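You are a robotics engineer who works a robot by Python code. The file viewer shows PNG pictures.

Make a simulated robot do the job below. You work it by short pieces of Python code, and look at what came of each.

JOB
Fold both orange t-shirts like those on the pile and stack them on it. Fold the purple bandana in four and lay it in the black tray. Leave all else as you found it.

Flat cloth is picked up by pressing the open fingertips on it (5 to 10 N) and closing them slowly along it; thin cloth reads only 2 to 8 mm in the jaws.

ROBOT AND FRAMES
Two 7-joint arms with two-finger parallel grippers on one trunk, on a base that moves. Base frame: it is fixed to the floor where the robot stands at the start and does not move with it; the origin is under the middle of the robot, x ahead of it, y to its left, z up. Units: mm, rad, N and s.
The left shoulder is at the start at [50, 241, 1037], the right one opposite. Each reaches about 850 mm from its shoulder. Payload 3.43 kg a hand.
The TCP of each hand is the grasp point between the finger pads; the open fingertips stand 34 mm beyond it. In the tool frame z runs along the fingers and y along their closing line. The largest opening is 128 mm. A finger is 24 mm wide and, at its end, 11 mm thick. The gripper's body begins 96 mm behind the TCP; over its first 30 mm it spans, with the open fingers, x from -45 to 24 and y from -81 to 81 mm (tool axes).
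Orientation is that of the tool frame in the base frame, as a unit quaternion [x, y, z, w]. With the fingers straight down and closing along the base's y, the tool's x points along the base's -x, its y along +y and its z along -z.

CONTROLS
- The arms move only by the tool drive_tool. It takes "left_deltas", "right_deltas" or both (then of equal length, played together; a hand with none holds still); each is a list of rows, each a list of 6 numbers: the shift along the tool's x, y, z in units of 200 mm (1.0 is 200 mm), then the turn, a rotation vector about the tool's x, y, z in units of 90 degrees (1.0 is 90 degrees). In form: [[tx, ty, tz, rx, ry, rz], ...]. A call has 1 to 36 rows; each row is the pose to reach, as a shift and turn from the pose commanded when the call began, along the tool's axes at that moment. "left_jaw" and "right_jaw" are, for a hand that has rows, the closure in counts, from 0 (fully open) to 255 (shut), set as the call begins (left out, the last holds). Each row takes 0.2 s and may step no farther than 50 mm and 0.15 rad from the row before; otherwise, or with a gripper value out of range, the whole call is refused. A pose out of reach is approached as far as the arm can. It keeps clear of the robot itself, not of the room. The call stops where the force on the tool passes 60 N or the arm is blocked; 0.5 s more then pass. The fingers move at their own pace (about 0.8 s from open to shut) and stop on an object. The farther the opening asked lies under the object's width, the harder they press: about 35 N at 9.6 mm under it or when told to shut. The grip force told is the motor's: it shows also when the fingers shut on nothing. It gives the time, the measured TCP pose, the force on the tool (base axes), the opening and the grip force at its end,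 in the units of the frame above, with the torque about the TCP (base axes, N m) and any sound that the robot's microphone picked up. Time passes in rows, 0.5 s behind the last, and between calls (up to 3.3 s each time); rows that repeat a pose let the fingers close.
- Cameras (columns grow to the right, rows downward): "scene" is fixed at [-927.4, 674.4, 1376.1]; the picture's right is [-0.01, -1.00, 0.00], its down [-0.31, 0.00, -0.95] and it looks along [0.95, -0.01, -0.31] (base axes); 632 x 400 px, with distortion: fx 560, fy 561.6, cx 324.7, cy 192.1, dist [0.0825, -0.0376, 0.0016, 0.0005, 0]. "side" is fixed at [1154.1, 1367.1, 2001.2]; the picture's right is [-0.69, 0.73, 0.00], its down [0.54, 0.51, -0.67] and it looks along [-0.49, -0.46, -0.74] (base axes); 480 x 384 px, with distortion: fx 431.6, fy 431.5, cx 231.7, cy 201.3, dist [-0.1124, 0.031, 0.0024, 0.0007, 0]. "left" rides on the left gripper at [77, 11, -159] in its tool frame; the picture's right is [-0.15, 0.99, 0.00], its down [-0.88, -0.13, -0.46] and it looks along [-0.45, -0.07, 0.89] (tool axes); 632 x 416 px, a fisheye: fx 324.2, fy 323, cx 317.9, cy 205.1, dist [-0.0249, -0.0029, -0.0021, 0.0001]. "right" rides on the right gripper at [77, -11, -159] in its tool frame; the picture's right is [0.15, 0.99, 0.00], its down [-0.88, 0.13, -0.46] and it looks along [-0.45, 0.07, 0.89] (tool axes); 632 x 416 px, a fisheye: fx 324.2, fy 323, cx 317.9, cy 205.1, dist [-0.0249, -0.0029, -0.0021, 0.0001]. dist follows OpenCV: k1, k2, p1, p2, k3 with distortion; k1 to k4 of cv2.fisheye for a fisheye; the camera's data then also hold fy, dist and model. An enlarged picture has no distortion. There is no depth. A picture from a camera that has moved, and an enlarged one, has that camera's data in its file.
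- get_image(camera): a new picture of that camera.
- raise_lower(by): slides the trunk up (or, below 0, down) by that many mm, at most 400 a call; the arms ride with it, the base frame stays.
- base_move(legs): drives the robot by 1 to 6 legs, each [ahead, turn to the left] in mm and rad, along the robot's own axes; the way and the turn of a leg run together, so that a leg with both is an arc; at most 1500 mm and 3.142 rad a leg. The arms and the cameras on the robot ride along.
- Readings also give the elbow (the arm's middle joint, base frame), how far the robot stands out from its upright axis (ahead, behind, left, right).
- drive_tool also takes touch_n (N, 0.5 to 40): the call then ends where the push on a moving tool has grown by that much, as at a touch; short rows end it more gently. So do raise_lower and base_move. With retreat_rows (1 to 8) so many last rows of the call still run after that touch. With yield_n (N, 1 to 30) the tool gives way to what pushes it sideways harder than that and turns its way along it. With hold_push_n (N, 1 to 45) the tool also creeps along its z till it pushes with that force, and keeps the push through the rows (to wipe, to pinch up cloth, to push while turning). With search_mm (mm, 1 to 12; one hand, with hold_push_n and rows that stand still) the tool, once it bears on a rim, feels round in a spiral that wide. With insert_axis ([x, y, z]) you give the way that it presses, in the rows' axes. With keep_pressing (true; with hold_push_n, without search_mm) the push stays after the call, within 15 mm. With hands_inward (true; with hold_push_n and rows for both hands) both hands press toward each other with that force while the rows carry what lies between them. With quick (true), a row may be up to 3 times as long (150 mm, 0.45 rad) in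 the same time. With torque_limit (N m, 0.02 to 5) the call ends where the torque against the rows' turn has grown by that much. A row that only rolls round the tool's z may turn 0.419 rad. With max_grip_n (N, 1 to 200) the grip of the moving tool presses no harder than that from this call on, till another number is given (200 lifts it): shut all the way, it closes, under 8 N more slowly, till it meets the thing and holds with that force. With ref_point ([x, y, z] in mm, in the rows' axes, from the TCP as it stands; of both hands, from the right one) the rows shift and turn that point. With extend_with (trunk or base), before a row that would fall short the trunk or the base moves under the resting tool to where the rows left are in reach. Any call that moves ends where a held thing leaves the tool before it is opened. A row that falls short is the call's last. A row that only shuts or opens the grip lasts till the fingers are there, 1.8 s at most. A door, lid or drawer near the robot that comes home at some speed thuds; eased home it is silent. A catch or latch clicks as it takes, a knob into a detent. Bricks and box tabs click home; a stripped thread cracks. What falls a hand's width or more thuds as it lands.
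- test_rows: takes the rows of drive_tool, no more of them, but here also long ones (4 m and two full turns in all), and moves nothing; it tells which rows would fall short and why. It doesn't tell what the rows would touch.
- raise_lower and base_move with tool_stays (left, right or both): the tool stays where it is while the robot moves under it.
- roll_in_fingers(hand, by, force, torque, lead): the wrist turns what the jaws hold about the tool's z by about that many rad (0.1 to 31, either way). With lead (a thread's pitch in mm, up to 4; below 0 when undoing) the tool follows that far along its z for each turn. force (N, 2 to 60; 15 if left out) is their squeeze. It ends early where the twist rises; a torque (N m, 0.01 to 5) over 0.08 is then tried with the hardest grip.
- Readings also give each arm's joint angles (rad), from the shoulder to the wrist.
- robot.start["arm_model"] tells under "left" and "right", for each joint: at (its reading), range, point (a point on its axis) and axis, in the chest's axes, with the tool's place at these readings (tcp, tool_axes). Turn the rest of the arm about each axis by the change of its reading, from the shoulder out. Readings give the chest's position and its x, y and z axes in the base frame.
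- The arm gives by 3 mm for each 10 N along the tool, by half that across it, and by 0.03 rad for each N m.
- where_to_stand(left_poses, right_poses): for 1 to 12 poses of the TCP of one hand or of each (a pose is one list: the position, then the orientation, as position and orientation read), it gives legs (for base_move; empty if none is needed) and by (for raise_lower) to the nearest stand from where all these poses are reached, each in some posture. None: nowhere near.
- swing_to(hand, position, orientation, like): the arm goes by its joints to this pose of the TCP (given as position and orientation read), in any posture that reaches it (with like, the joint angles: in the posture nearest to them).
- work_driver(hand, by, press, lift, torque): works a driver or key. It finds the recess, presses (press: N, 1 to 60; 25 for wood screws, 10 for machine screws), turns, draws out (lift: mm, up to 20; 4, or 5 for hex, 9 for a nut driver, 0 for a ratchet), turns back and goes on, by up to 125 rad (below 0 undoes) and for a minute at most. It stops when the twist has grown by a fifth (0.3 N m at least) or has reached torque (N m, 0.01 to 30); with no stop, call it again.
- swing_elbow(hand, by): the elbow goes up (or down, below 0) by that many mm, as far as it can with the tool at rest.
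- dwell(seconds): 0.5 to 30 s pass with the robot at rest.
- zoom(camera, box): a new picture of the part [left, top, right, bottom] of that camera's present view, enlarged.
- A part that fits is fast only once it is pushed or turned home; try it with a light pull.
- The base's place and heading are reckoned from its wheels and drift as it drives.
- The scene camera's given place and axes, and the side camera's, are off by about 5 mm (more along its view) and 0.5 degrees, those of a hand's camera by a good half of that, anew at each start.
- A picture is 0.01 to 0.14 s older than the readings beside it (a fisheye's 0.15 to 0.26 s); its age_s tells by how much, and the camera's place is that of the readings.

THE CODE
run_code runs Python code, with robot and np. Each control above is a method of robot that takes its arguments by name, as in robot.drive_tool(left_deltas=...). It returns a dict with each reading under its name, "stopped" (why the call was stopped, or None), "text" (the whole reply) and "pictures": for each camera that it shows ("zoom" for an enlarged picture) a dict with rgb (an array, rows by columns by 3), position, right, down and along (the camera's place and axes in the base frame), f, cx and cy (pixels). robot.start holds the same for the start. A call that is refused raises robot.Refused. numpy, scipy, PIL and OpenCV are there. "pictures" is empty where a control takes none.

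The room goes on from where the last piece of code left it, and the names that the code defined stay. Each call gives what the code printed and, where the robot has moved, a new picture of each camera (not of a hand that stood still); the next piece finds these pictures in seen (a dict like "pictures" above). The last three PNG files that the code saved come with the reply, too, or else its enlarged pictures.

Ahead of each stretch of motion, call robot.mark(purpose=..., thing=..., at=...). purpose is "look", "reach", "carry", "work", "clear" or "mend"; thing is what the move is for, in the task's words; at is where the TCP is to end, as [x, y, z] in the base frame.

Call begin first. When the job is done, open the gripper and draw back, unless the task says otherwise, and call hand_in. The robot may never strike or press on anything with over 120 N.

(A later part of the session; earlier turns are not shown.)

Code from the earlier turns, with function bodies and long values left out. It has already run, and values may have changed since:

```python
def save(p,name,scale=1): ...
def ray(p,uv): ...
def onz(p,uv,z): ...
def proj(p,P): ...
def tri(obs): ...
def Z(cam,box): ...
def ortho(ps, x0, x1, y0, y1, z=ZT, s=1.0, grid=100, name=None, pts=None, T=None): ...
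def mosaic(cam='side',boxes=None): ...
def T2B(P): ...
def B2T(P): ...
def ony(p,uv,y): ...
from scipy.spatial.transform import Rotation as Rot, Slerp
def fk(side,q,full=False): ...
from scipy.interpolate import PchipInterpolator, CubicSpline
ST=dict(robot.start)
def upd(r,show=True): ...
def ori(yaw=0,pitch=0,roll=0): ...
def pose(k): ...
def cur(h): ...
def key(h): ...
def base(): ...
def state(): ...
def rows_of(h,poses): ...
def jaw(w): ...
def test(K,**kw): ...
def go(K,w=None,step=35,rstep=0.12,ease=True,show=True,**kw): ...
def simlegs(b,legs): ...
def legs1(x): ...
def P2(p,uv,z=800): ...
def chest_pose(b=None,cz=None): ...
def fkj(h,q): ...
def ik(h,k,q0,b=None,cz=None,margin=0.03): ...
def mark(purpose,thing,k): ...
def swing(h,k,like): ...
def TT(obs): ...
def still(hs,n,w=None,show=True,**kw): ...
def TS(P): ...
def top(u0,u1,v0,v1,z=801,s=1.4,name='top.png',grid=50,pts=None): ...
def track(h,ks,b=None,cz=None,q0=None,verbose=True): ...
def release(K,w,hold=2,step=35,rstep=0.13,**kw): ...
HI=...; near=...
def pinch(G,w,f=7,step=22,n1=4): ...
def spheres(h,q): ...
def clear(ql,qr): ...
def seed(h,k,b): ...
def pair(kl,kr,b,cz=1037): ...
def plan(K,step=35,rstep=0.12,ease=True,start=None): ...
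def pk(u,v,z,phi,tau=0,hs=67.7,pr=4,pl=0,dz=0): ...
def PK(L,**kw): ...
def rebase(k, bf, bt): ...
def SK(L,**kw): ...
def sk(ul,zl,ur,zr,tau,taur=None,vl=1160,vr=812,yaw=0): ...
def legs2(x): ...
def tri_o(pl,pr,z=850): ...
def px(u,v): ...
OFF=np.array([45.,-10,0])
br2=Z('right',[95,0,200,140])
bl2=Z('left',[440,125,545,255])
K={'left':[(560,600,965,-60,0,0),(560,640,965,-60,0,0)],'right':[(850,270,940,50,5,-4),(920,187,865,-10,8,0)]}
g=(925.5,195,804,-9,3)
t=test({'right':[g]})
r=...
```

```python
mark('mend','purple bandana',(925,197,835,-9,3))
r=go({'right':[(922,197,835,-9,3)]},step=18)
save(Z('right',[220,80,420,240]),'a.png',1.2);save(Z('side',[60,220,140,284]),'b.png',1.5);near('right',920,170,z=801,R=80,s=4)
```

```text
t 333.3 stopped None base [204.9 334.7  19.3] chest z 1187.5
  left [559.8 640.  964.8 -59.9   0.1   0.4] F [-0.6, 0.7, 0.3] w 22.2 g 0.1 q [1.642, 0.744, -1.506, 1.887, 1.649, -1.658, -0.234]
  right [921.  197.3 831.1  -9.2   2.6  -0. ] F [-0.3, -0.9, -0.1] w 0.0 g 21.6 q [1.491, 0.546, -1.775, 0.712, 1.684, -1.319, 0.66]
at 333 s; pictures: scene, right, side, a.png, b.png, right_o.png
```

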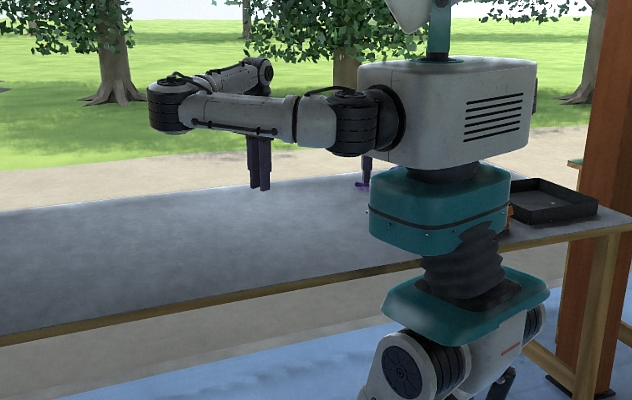

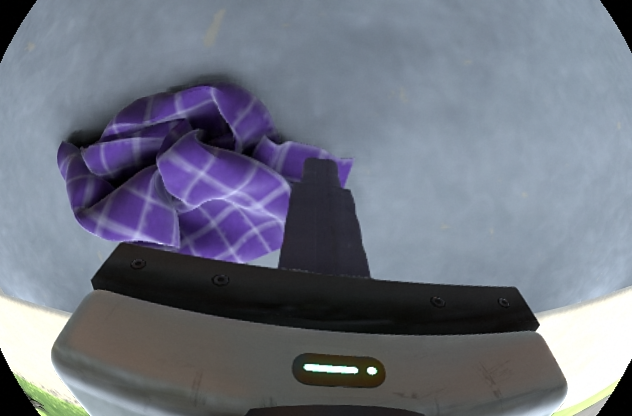

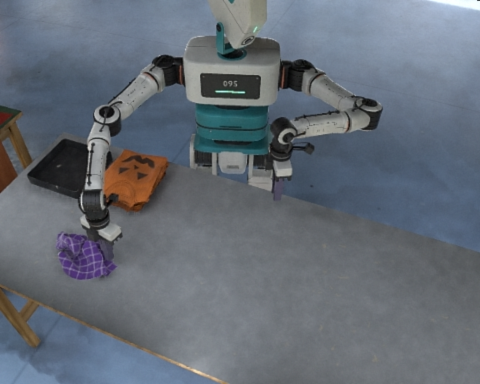

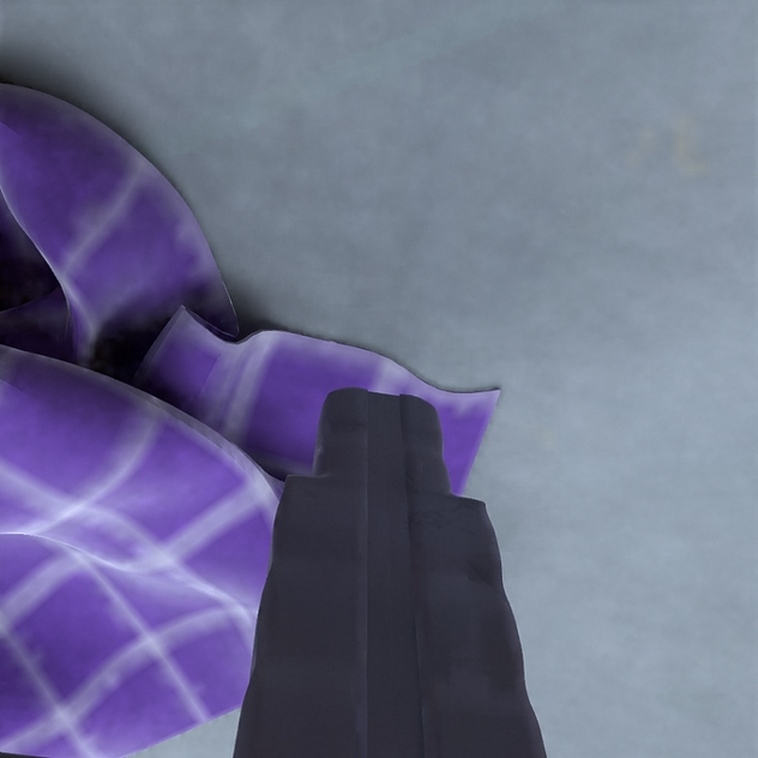

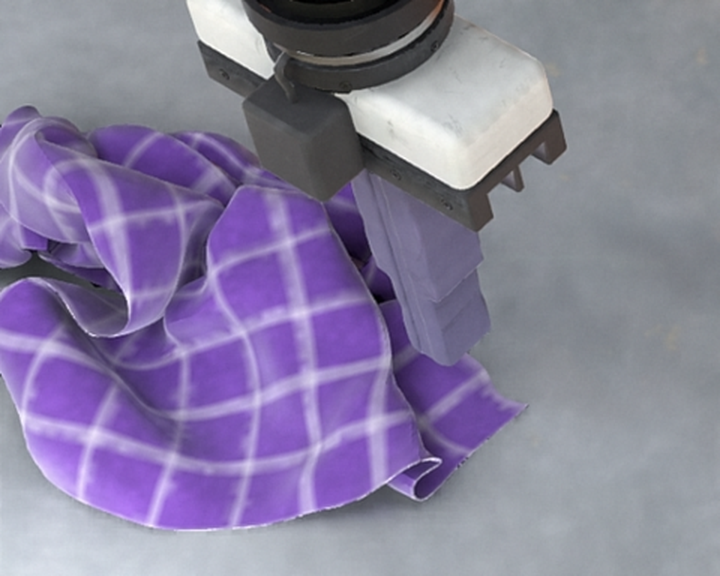

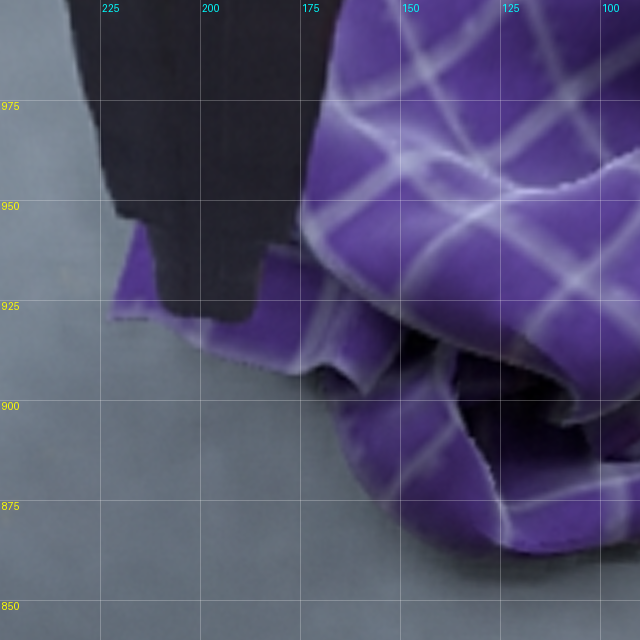

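```python
def pinch2(G,w,f=8,step=15,n1=4):
    hs=tuple(G)
    r=go({h:(G[h] if isinstance(G[h],list) else [G[h]]) for h in hs},w=w,step=step,show=False)
    if r['stopped']: state();return r
    r=still(hs,n1,hold_push_n=f,show=False)
    for i in range(3):
        if min(ST[h+'_wrist_force'][2] for h in hs)>f-2: break
        r=still(hs,3,hold_push_n=f,show=False)
    print('pressed',[(key(h).round(1),ST[h+'_wrist_force'][2],ST[h+'_grip_width']) for h in hs])
    for h in hs: save(Z(h,[220,80,420,240]),h+'_pre.png')
    return still(hs,8,w=0,hold_push_n=f,max_grip_n=7)
g=(917,194,803.5,-19,0)
t=test({'right':[(918,194,826,-17,1),g]})
mark('reach','purple bandana',g)
if 'every row' in t['text']:
    r=pinch2({'right':[(918,194,826,-17,1),g]},41,step=7)
    save(Z('right',[220,80,420,240]),'a.png');save(Z('side',[60,220,140,284]),'b.png',1.5)
```

```text
2 rows: every row is in reach
pressed [(array([918.2, 193.9, 802.1, -18.6,   0.5,  -0.4]), 8.6, 41.1)]
t 340.9 stopped None base [204.9 334.7  19.3] chest z 1187.6
  left [559.1 640.1 965.  -59.9   0.1   0.4] F [-1.4, 0.8, -0.4] w 22.2 g 0.0 q [1.641, 0.744, -1.506, 1.887, 1.649, -1.658, -0.234]
  right [918.4 193.2 802.1 -19.1   0.5  -0.2] F [-0.4, 0.3, 8.7] w 2.1 g 9.3 q [1.414, 0.466, -1.731, 0.527, 1.693, -1.33, 0.726]
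at 341 s; pictures: scene, right, side, right_pre.png, a.png, b.png
```

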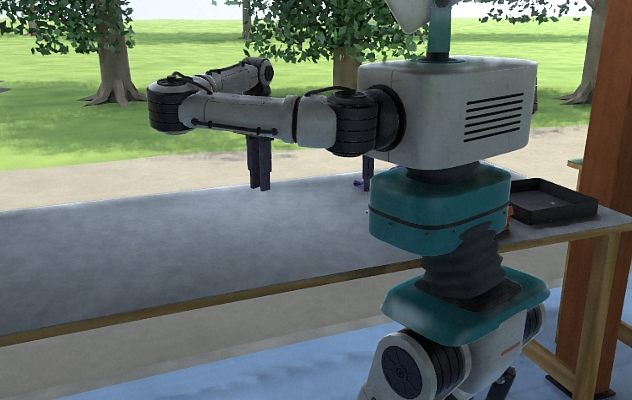

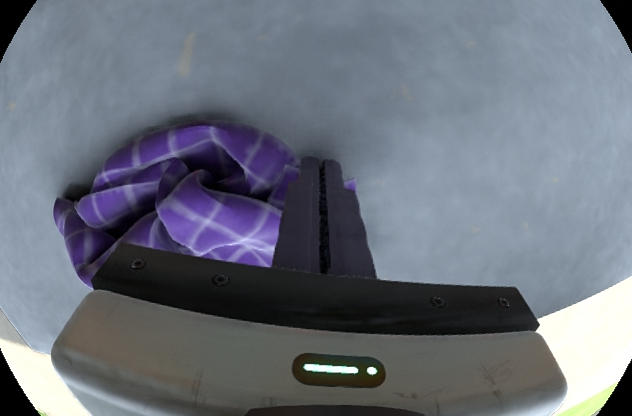

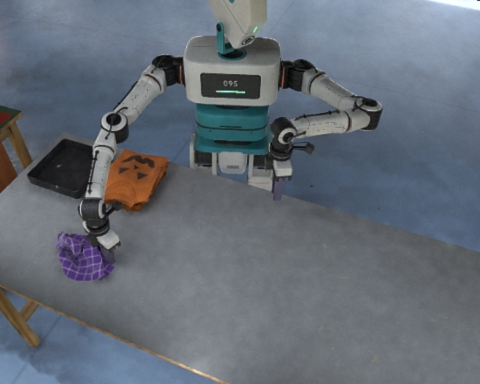

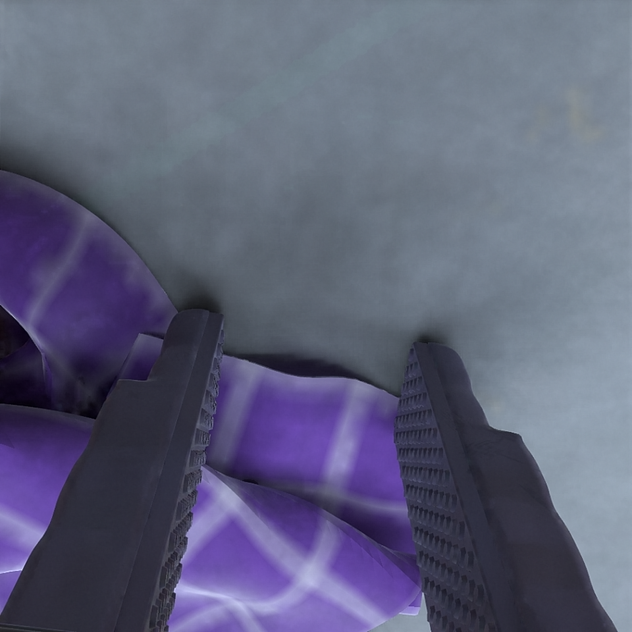

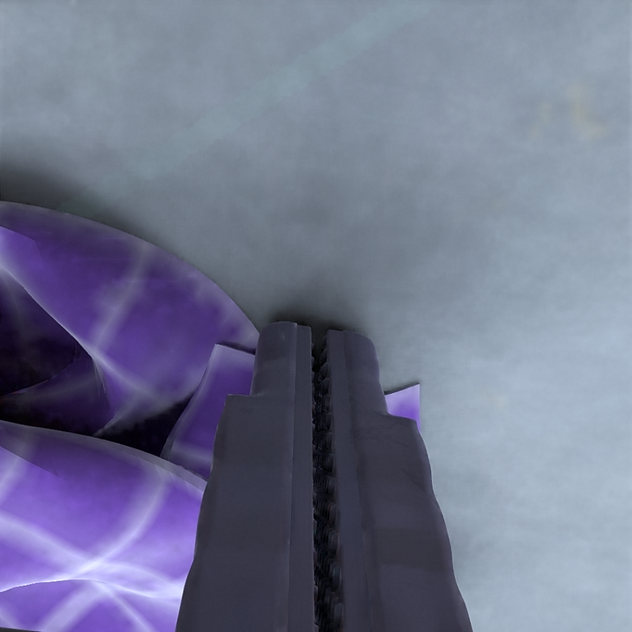

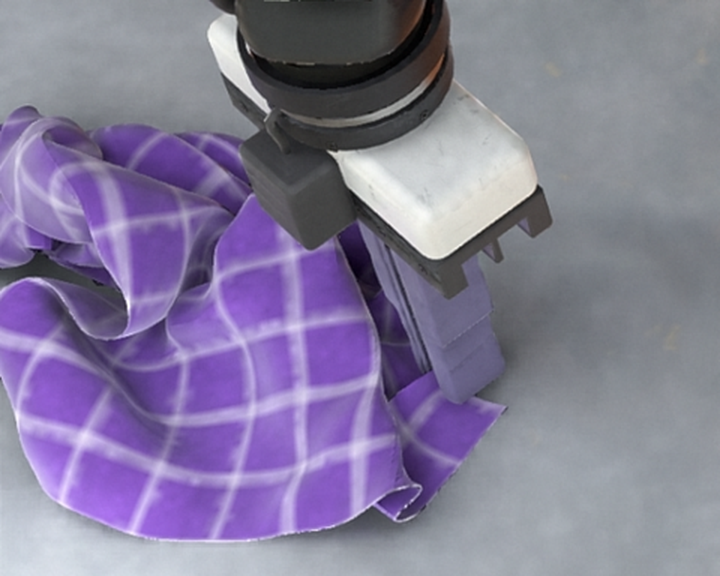

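```python
K={'right':[(915,225,850,-19,4),(890,340,990,-12,20),(810,450,1180,0,42),(720,500,1380,10,62)]}
t=test(K,step=30)
mark('work','purple bandana',K['right'][-1])
if 'every row' in t['text']:
    r=still(('right',),2,w=0,max_grip_n=30,show=False)
    r=go(K,step=30)
    save(Z('side',[120,60,320,260]),'a.png',1.8);save(Z('scene',[200,0,400,260]),'b.png',1.5)
```

```text
25 rows: every row is in reach
t 347.0 stopped None base [204.9 334.7  19.3] chest z 1187.1
  left [559.8 639.9 964.7 -59.9   0.1   0.4] F [-0.7, 0.3, -0.9] w 22.2 g 0.1 q [1.642, 0.744, -1.506, 1.887, 1.651, -1.66, -0.234]
  right [ 719.9  496.  1378.6    9.7   62.1    0.8] F [0.5, -4.0, 0.4] w 1.8 g 35.5 q [2.442, 0.141, -1.531, 1.457, 1.33, -1.688, 1.389]
at 349 s; pictures: scene, right, side, a.png, b.png
```

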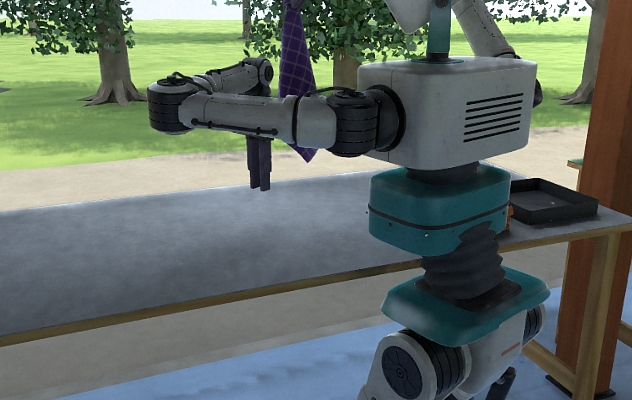

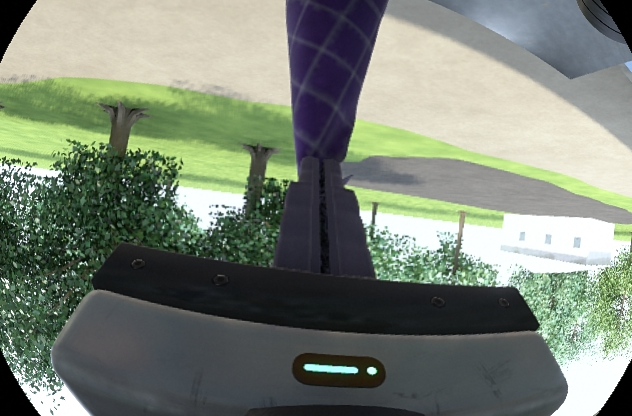

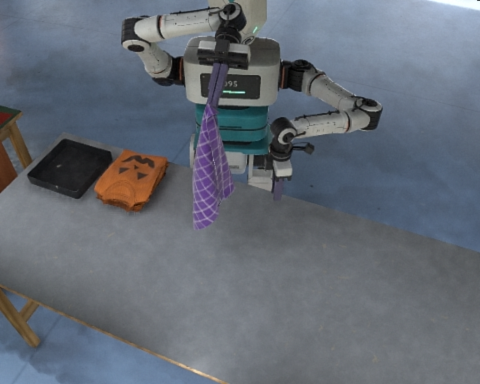

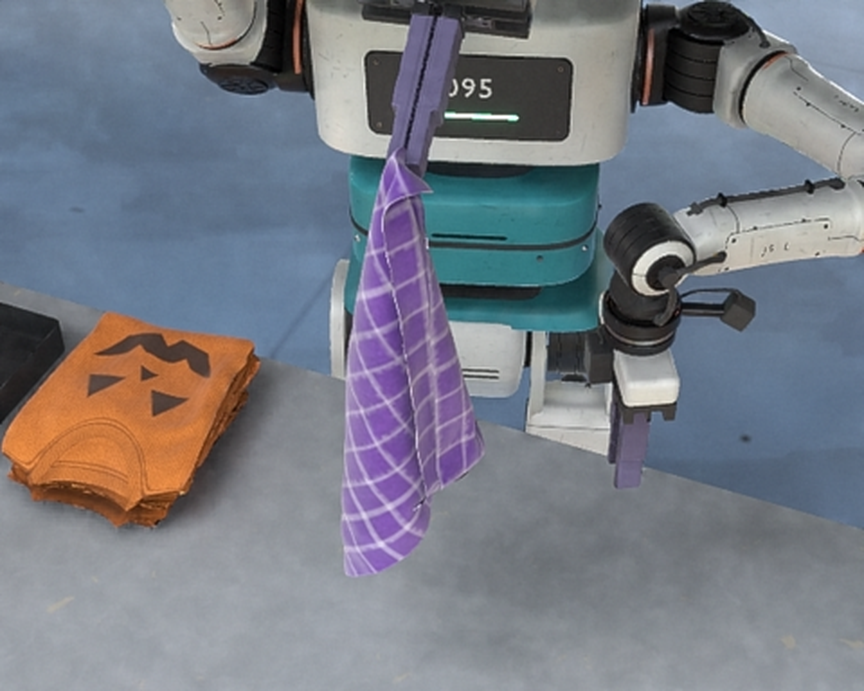

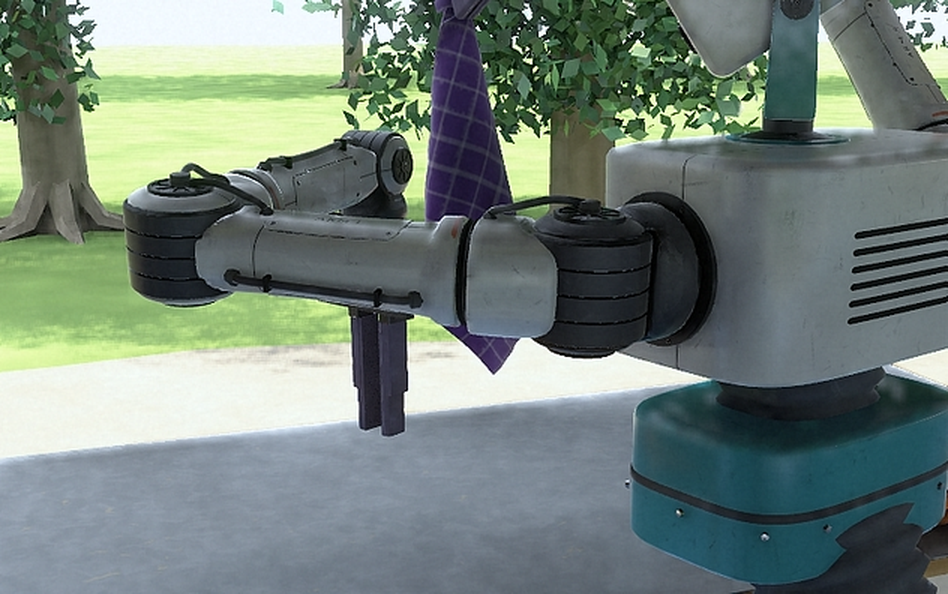

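```python
s1=Z('side',[175,160,255,235]);save(s1,'a.png',2)
c1=Z('scene',[250,0,350,170]);save(c1,'b.png',2)
l1=HI('left');save(l1,'c.png',2)
print(s1['rgb'].shape,c1['rgb'].shape)
```

```text
(384, 480, 3) (396, 632, 3)
at 350 s; pictures: a.png, b.png, c.png
```

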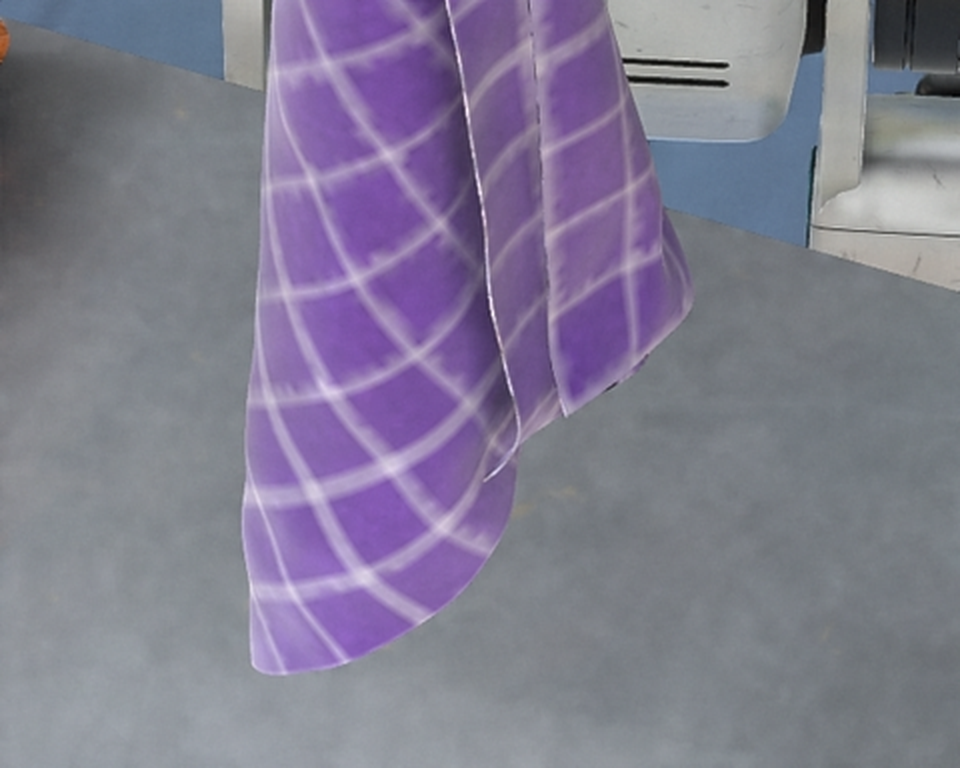

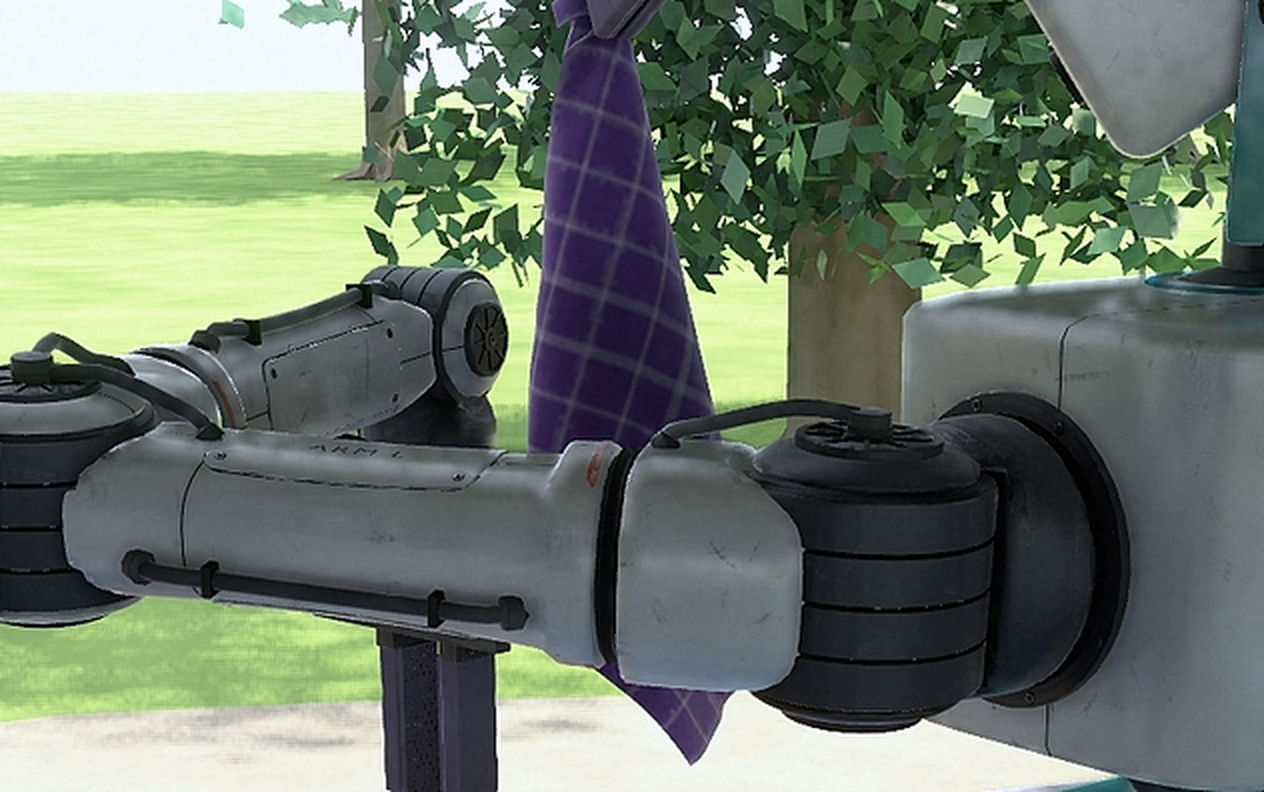

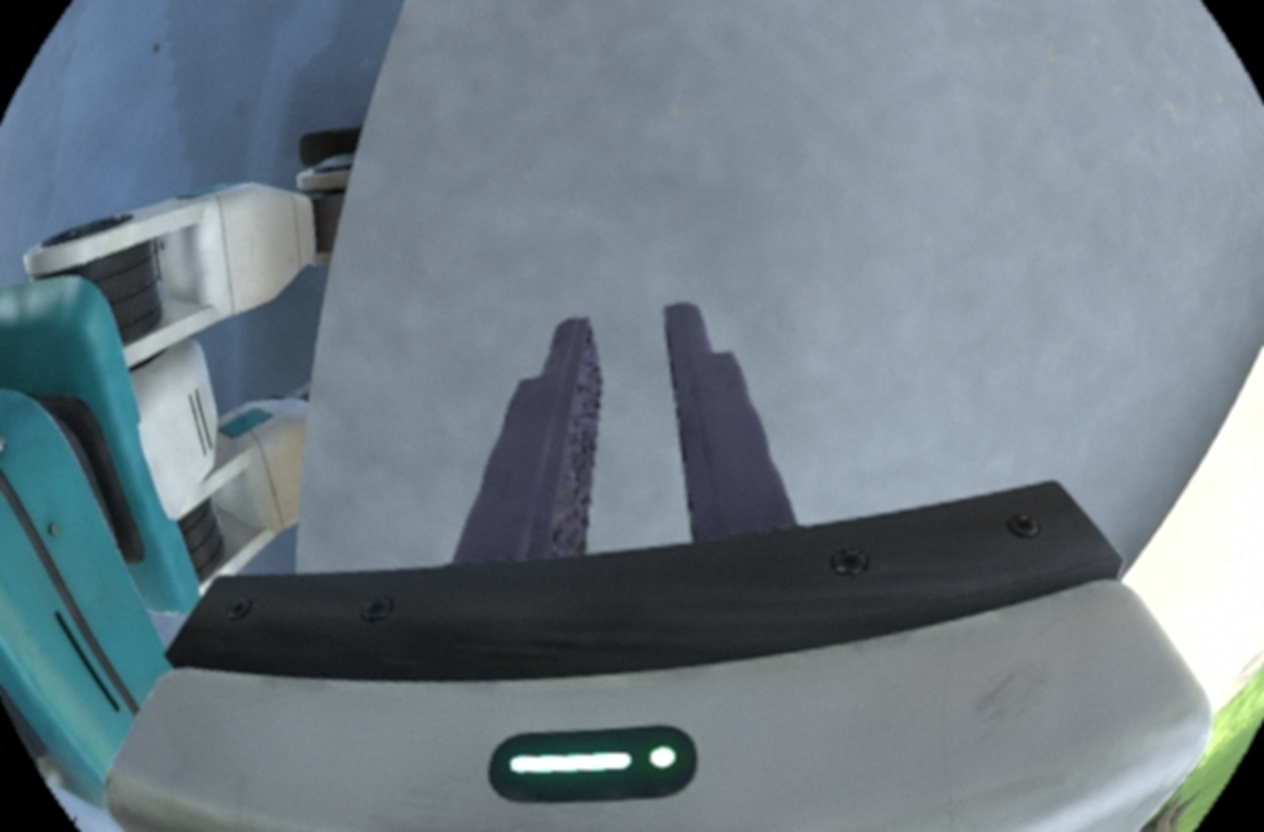

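```python
s2=Z('side',[120,60,320,260])
X,e=TT([(s2,(400/1.8,158/1.8)),(c1,(600/2,35/2))]);print('grip',X,e,key('right').round())
print('bottom',TT([(s1,(255/2,640/2)),(c1,(692/2,765/2))]))
print('left tip side',P2(s2,(627/1.8,483/1.8),965).round(),'right tip side',P2(s2,(408/1.8,166/1.8),1379).round())
for z in (1000,1030,1060,1090): print(z,'D1',P2(s1,(485/2,482/2),z).round()-OFF,'D2',P2(s1,(566/2,415/2),z).round()-OFF)
```

```text
grip [ 775.4  487.4 1382.5] [9.5 9.5] [ 720.  496. 1379.   10.   62.    1.]
bottom (array([817.8, 426.9, 958.4]), array([2.9, 2.9]))
left tip side [627. 638. 965.] right tip side [ 767.  484. 1379.]
1000 D1 [ 719.  489. 1000.] D2 [ 684.  501. 1000.]
1030 D1 [ 743.  500. 1030.] D2 [ 709.  512. 1030.]
1060 D1 [ 767.  512. 1060.] D2 [ 734.  523. 1060.]
1090 D1 [ 791.  523. 1090.] D2 [ 759.  534. 1090.]
at 350 s; pictures: 544_zoom.png
```

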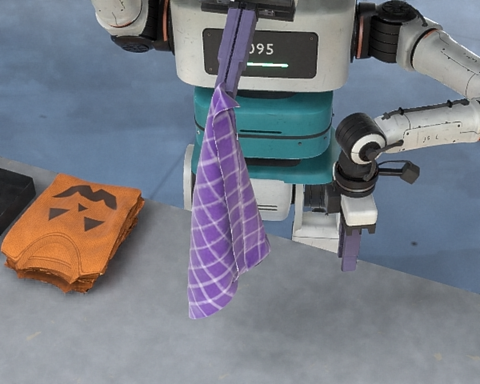

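```python
K={'right':[(710,470,1365,60,62),(690,440,1350,108,62)],'left':[(565,630,1010,-58,42),(595,585,1050,-55,84)]}
t=test(K,step=30,rstep=0.08)
mark('reach','purple bandana',(666,483,1045,-55,84))
if 'every row' in t['text']:
    r=go(K,w={'left':40},step=30,rstep=0.08)
    r=upd(robot.dwell(seconds=1.5),False)
    s1=Z('side',[165,140,275,228]);save(s1,'a.png',2)
    l1=Z('left',[180,30,460,270]);save(l1,'b.png',1.5)
```

```text
23 rows: every row is in reach
t 354.5 stopped None base [204.9 334.7  19.3] chest z 1187.1
  left [ 595.3  585.9 1049.5  -51.7   83.8   -3.4] F [-2.4, 0.5, 1.1] w 40.2 g 0.1 q [0.801, 1.292, -1.056, 1.986, 2.869, -0.632, -1.644]
  right [ 690.7  439.7 1349.5  107.4   62.1    0.4] F [-1.7, -1.4, 0.1] w 1.8 g 35.0 q [1.833, 0.62, -0.965, 1.204, 2.288, -1.52, -0.597]
at 358 s; pictures: scene, right, left, side, a.png, b.png
```

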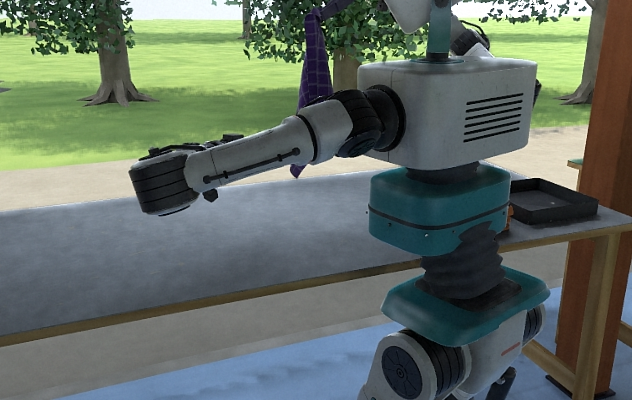

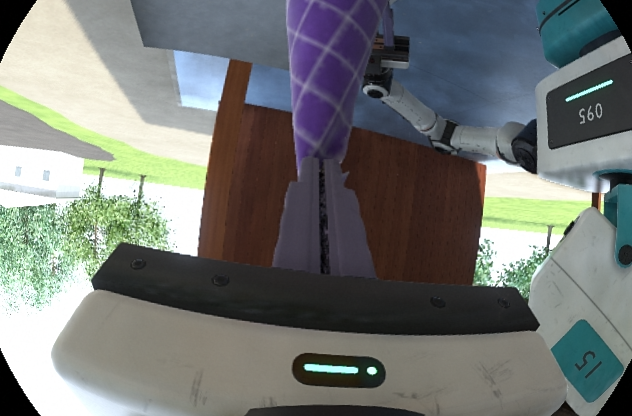

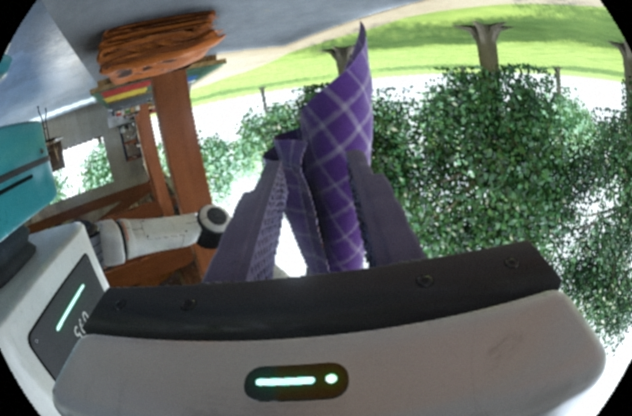

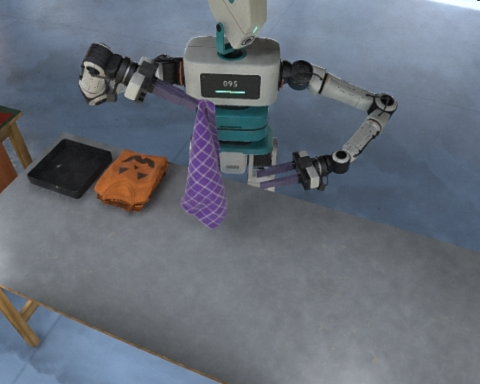

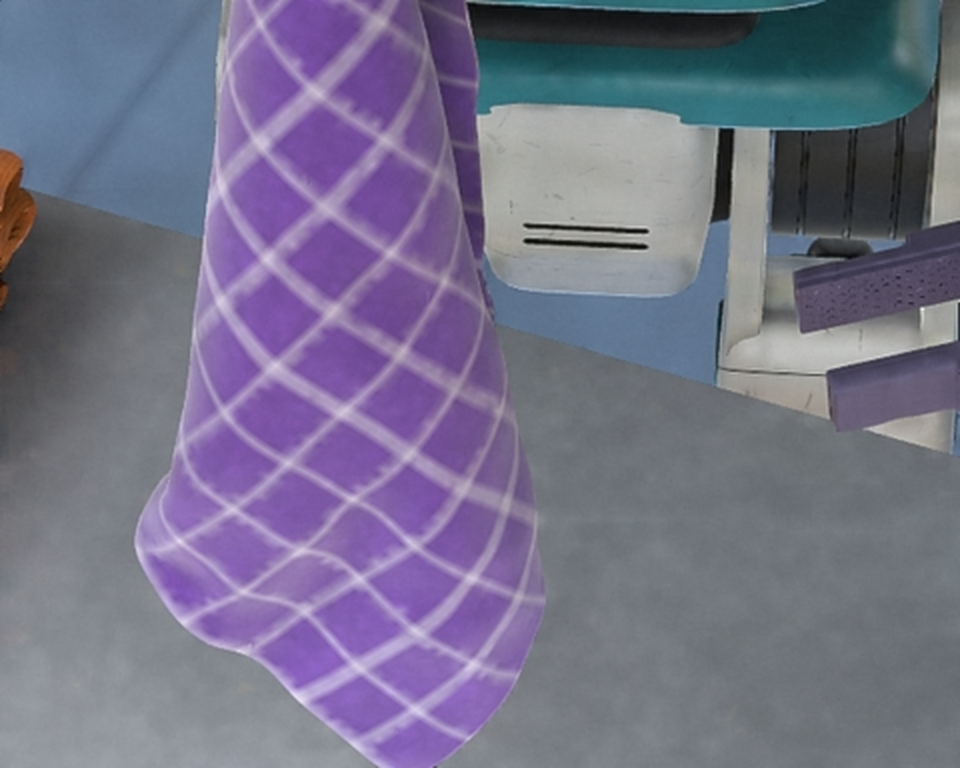

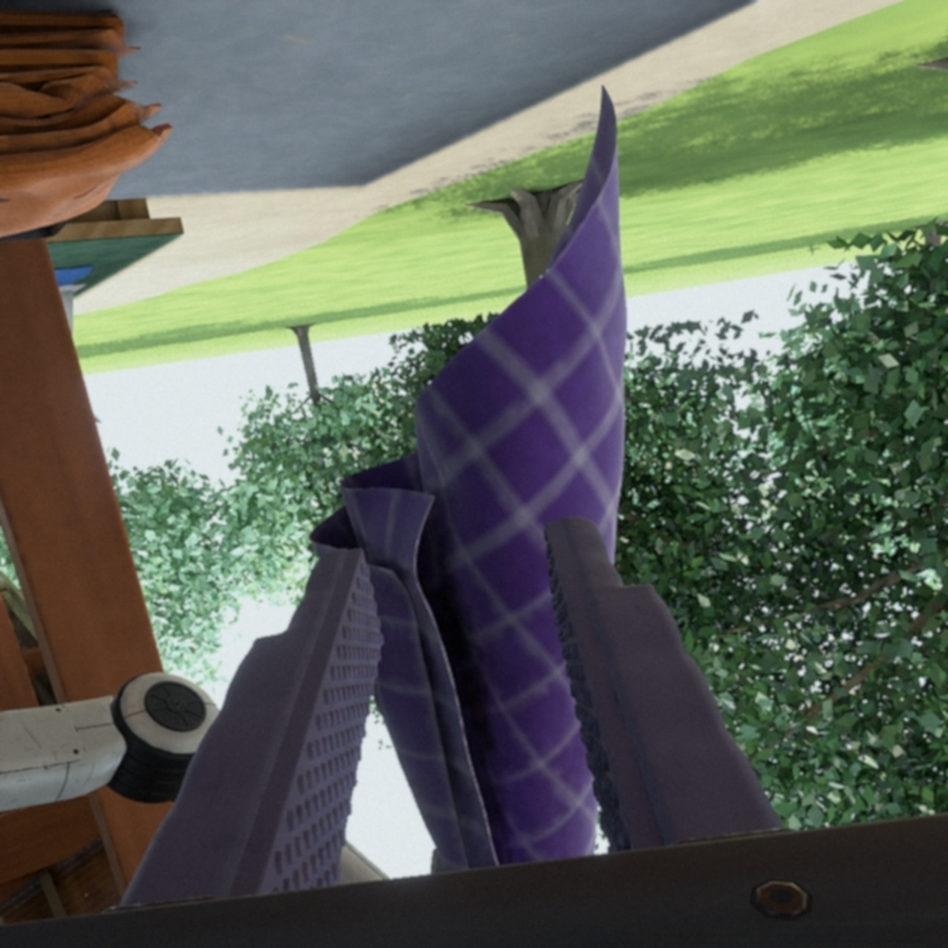

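```python
l2=Z('left',[255,105,345,195]);save(l2,'a.png',1.5)
s3=Z('side',[200,150,270,206]);save(s3,'b.png',2)
c3=Z('scene',[270,20,360,190]);save(c3,'c.png',1.5)
p,R=cur('left');tip=p+34*R[:,2]
f1=tip+25*R[:,1];f2=tip-25*R[:,1]
print('fingers',B2T(f1).round(),B2T(f2).round(),'in side',(2*proj(s3,[f1+T2B(OFF),f2+T2B(OFF)])).round())
o=np.array(l1['position']);d=ray(l1,(434/1.5,495/1.5))[0]
for s_ in range(260,380,20): print(s_,B2T(o+d*s_).round(),(2*proj(s3,o+d*s_+T2B(OFF))).round())
```

```text
fingers [ 616.  600. 1050.] [ 575.  572. 1050.] in side [[838. 462.]
 [780. 312.]]
260 [ 621.  535. 1036.] [[561. 444.]]
280 [ 631.  518. 1039.] [[476. 443.]]
300 [ 641.  501. 1042.] [[391. 442.]]
320 [ 652.  484. 1046.] [[306. 441.]]
340 [ 662.  467. 1049.] [[220. 440.]]
360 [ 672.  450. 1052.] [[133. 439.]]
at 359 s; pictures: a.png, b.png, c.png
```

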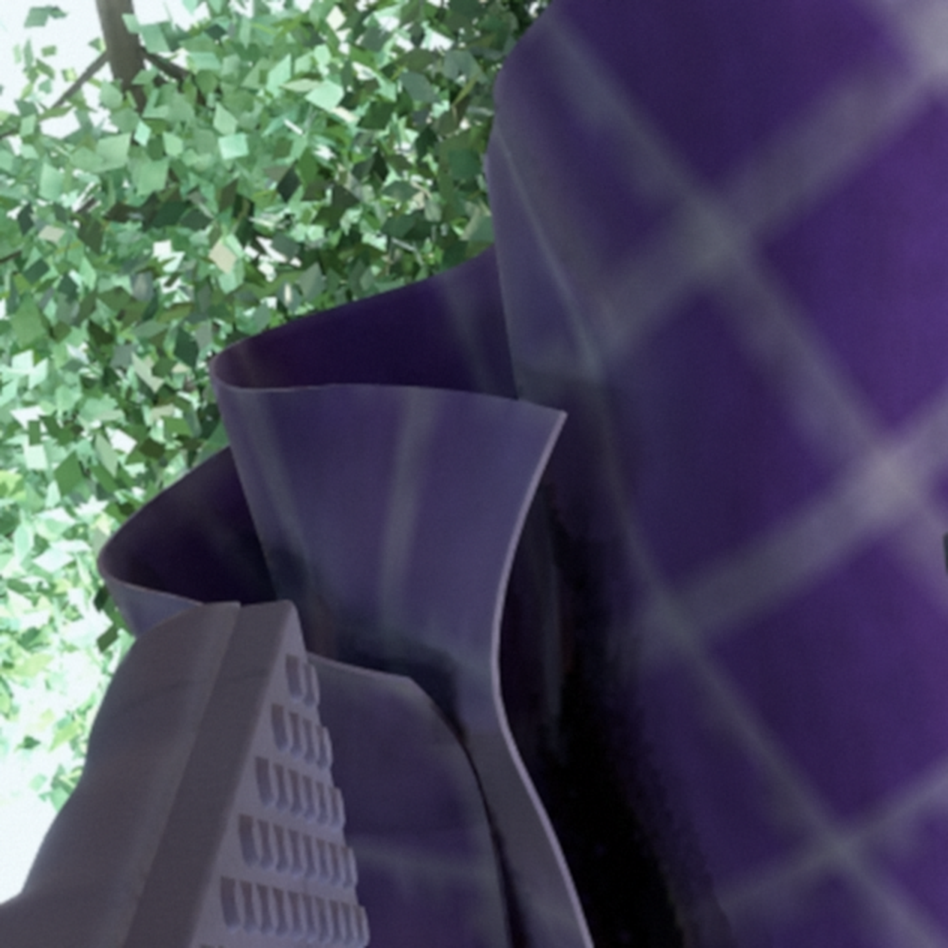

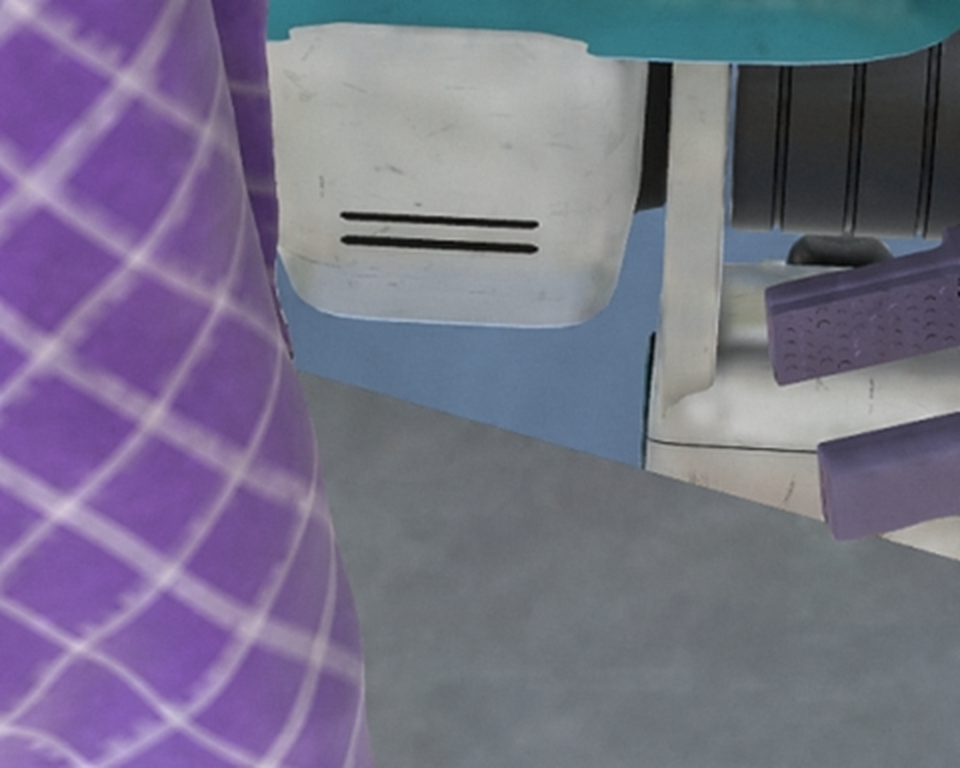

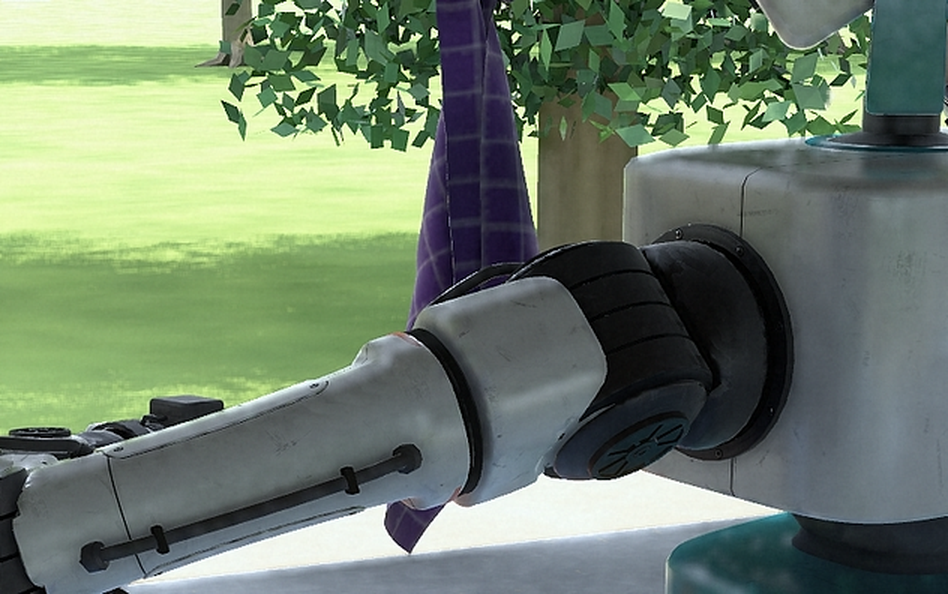

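```python
def go_poses(P,w=None,show=True,**kw):
    a={h+'_deltas':rows_of(h,P[h]) for h in P}
    if w is not None:
        for h in P:
            ww=w.get(h) if isinstance(w,dict) else w
            if ww is not None: a[h+'_jaw']=jaw(ww)
    return upd(robot.drive_tool(**a,**kw),show)
def planq(K,step=30,rstep=0.1):
    # keys as (tip in table frame, R) or tuples; slerp between them
    A={}
    for h,ks in K.items():
        p,R=cur(h);tips=[B2T(p+34*R[:,2])];Rs=[R]
        for k in ks:
            if isinstance(k[1],np.ndarray): tips.append(np.array(k[0],float));Rs.append(k[1])
            else: tips.append(np.array(k[:3],float));Rs.append(pose(k)[1])
        A[h]=(np.array(tips),Rot.from_matrix(Rs))
    d=np.max([np.maximum(np.linalg.norm(np.diff(a,axis=0),axis=1)/step,(r[:-1].inv()*r[1:]).magnitude()/rstep) for a,r in A.values()],axis=0)
    t=np.r_[0,np.cumsum(np.maximum(d,1e-3))];n=1
    while True:
        w=np.ones(n)
        if n>=3: w[0]=.5;w[-1]=.4
        if n>=6: w[1]=.85;w[-2]=.75
        if w.sum()>=t[-1]: break
        n+=1
    ss=np.minimum(np.cumsum(w)/w.sum()*t[-1],t[-1]);P={}
    for h,(a,r) in A.items():
        tp=PchipInterpolator(t,a)(ss);Rm=Slerp(t,r)(ss).as_matrix()
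        P[h]=[(T2B(x)-34*R[:,2],R) for x,R in zip(tp,Rm)]
    return P
def testq(P):
    r=robot.test_rows(**{h+'_deltas':rows_of(h,P[h]) for h in P});print(len(next(iter(P.values()))),r['text']);return 'every row' in r['text']
P=planq({'left':[(647,522,1052,-82,86)]},step=20,rstep=0.08)
if testq(P):
    r=go_poses(P,w=26)
    l3=Z('left',[250,90,380,220]);save(l3,'a.png',1.5)
    s3=Z('side',[200,150,270,206]);save(s3,'b.png',2)
```

```text
8 every row is in reach
t 360.8 stopped None base [204.9 334.7  19.3] chest z 1187.0
  left [ 646.7  521.7 1052.2  -81.6   85.8   -0.6] F [-3.7, 0.8, -0.1] w 26.1 g 0.1 q [0.946, 0.689, -0.925, 1.379, 2.529, -1.272, -1.44]
  right [ 690.2  439.8 1349.8  107.9   62.     0.1] F [-0.6, -0.6, 0.8] w 1.8 g 34.6 q [1.848, 0.623, -0.993, 1.197, 2.311, -1.517, -0.611]
at 362 s; pictures: scene, left, side, a.png, b.png
```

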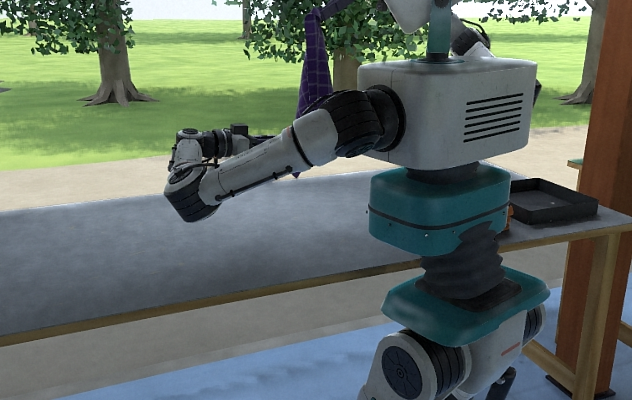

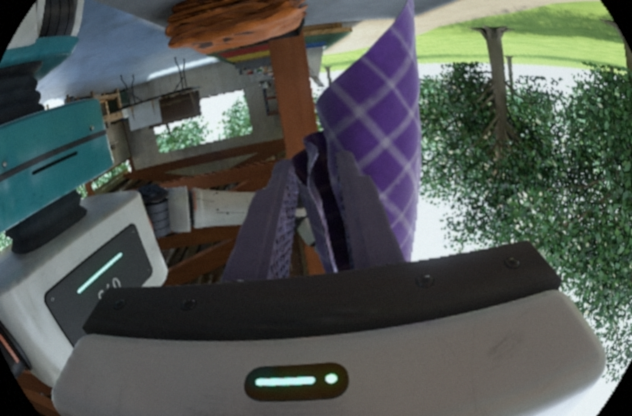

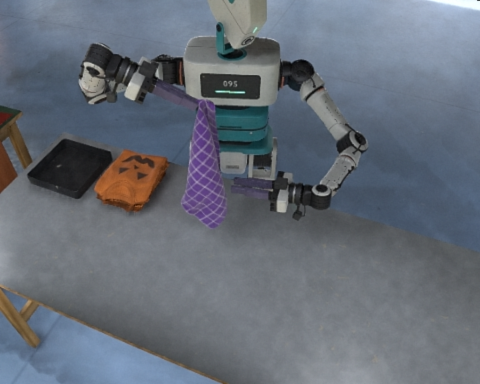

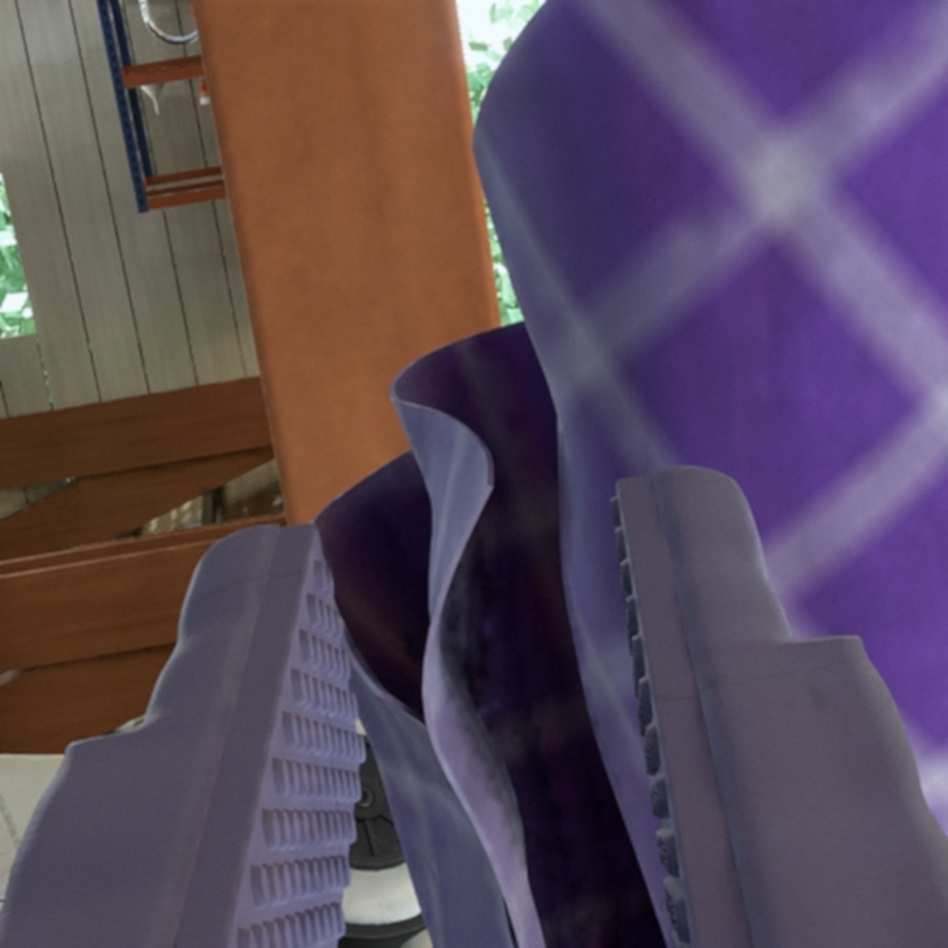

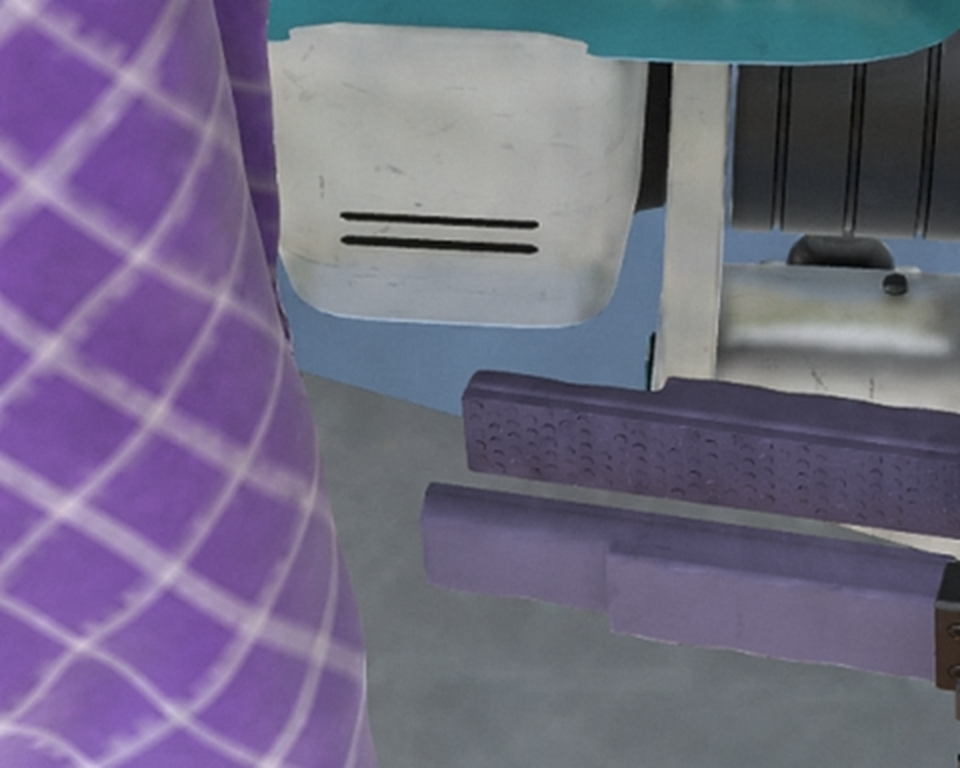

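```python
print('D1',TT([(l2,(566/1.5,412/1.5)),(l3,(493/1.5,487/1.5))]))
print('edge 1 check up',TT([(l2,(497/1.5,668/1.5)),(l3,(424/1.5,700/1.5))]))
print('D2',TT([(l2,(410/1.5,678/1.5)),(l3,(385/1.5,690/1.5))]))
print('cone knot',TT([(l2,(885/1.5,480/1.5)),(l3,(785/1.5,180/1.5))]))
print('cone knot2',TT([(l2,(660/1.5,610/1.5)),(l3,(588/1.5,345/1.5))]))
```

```text
D1 (array([ 652.7,  485.3, 1046. ]), array([0.1, 0.1]))
edge 1 check up (array([ 641.7,  483.1, 1069.2]), array([0., 0.]))
D2 (array([ 637.8,  471.8, 1070.8]), array([0.1, 0.1]))
cone knot (array([ 678.1,  506.4, 1036.3]), array([19.8, 19.8]))
cone knot2 (array([ 662.3,  484. , 1050.4]), array([17.3, 17.3]))
at 362 s; pictures: none, as the robot has not moved
```

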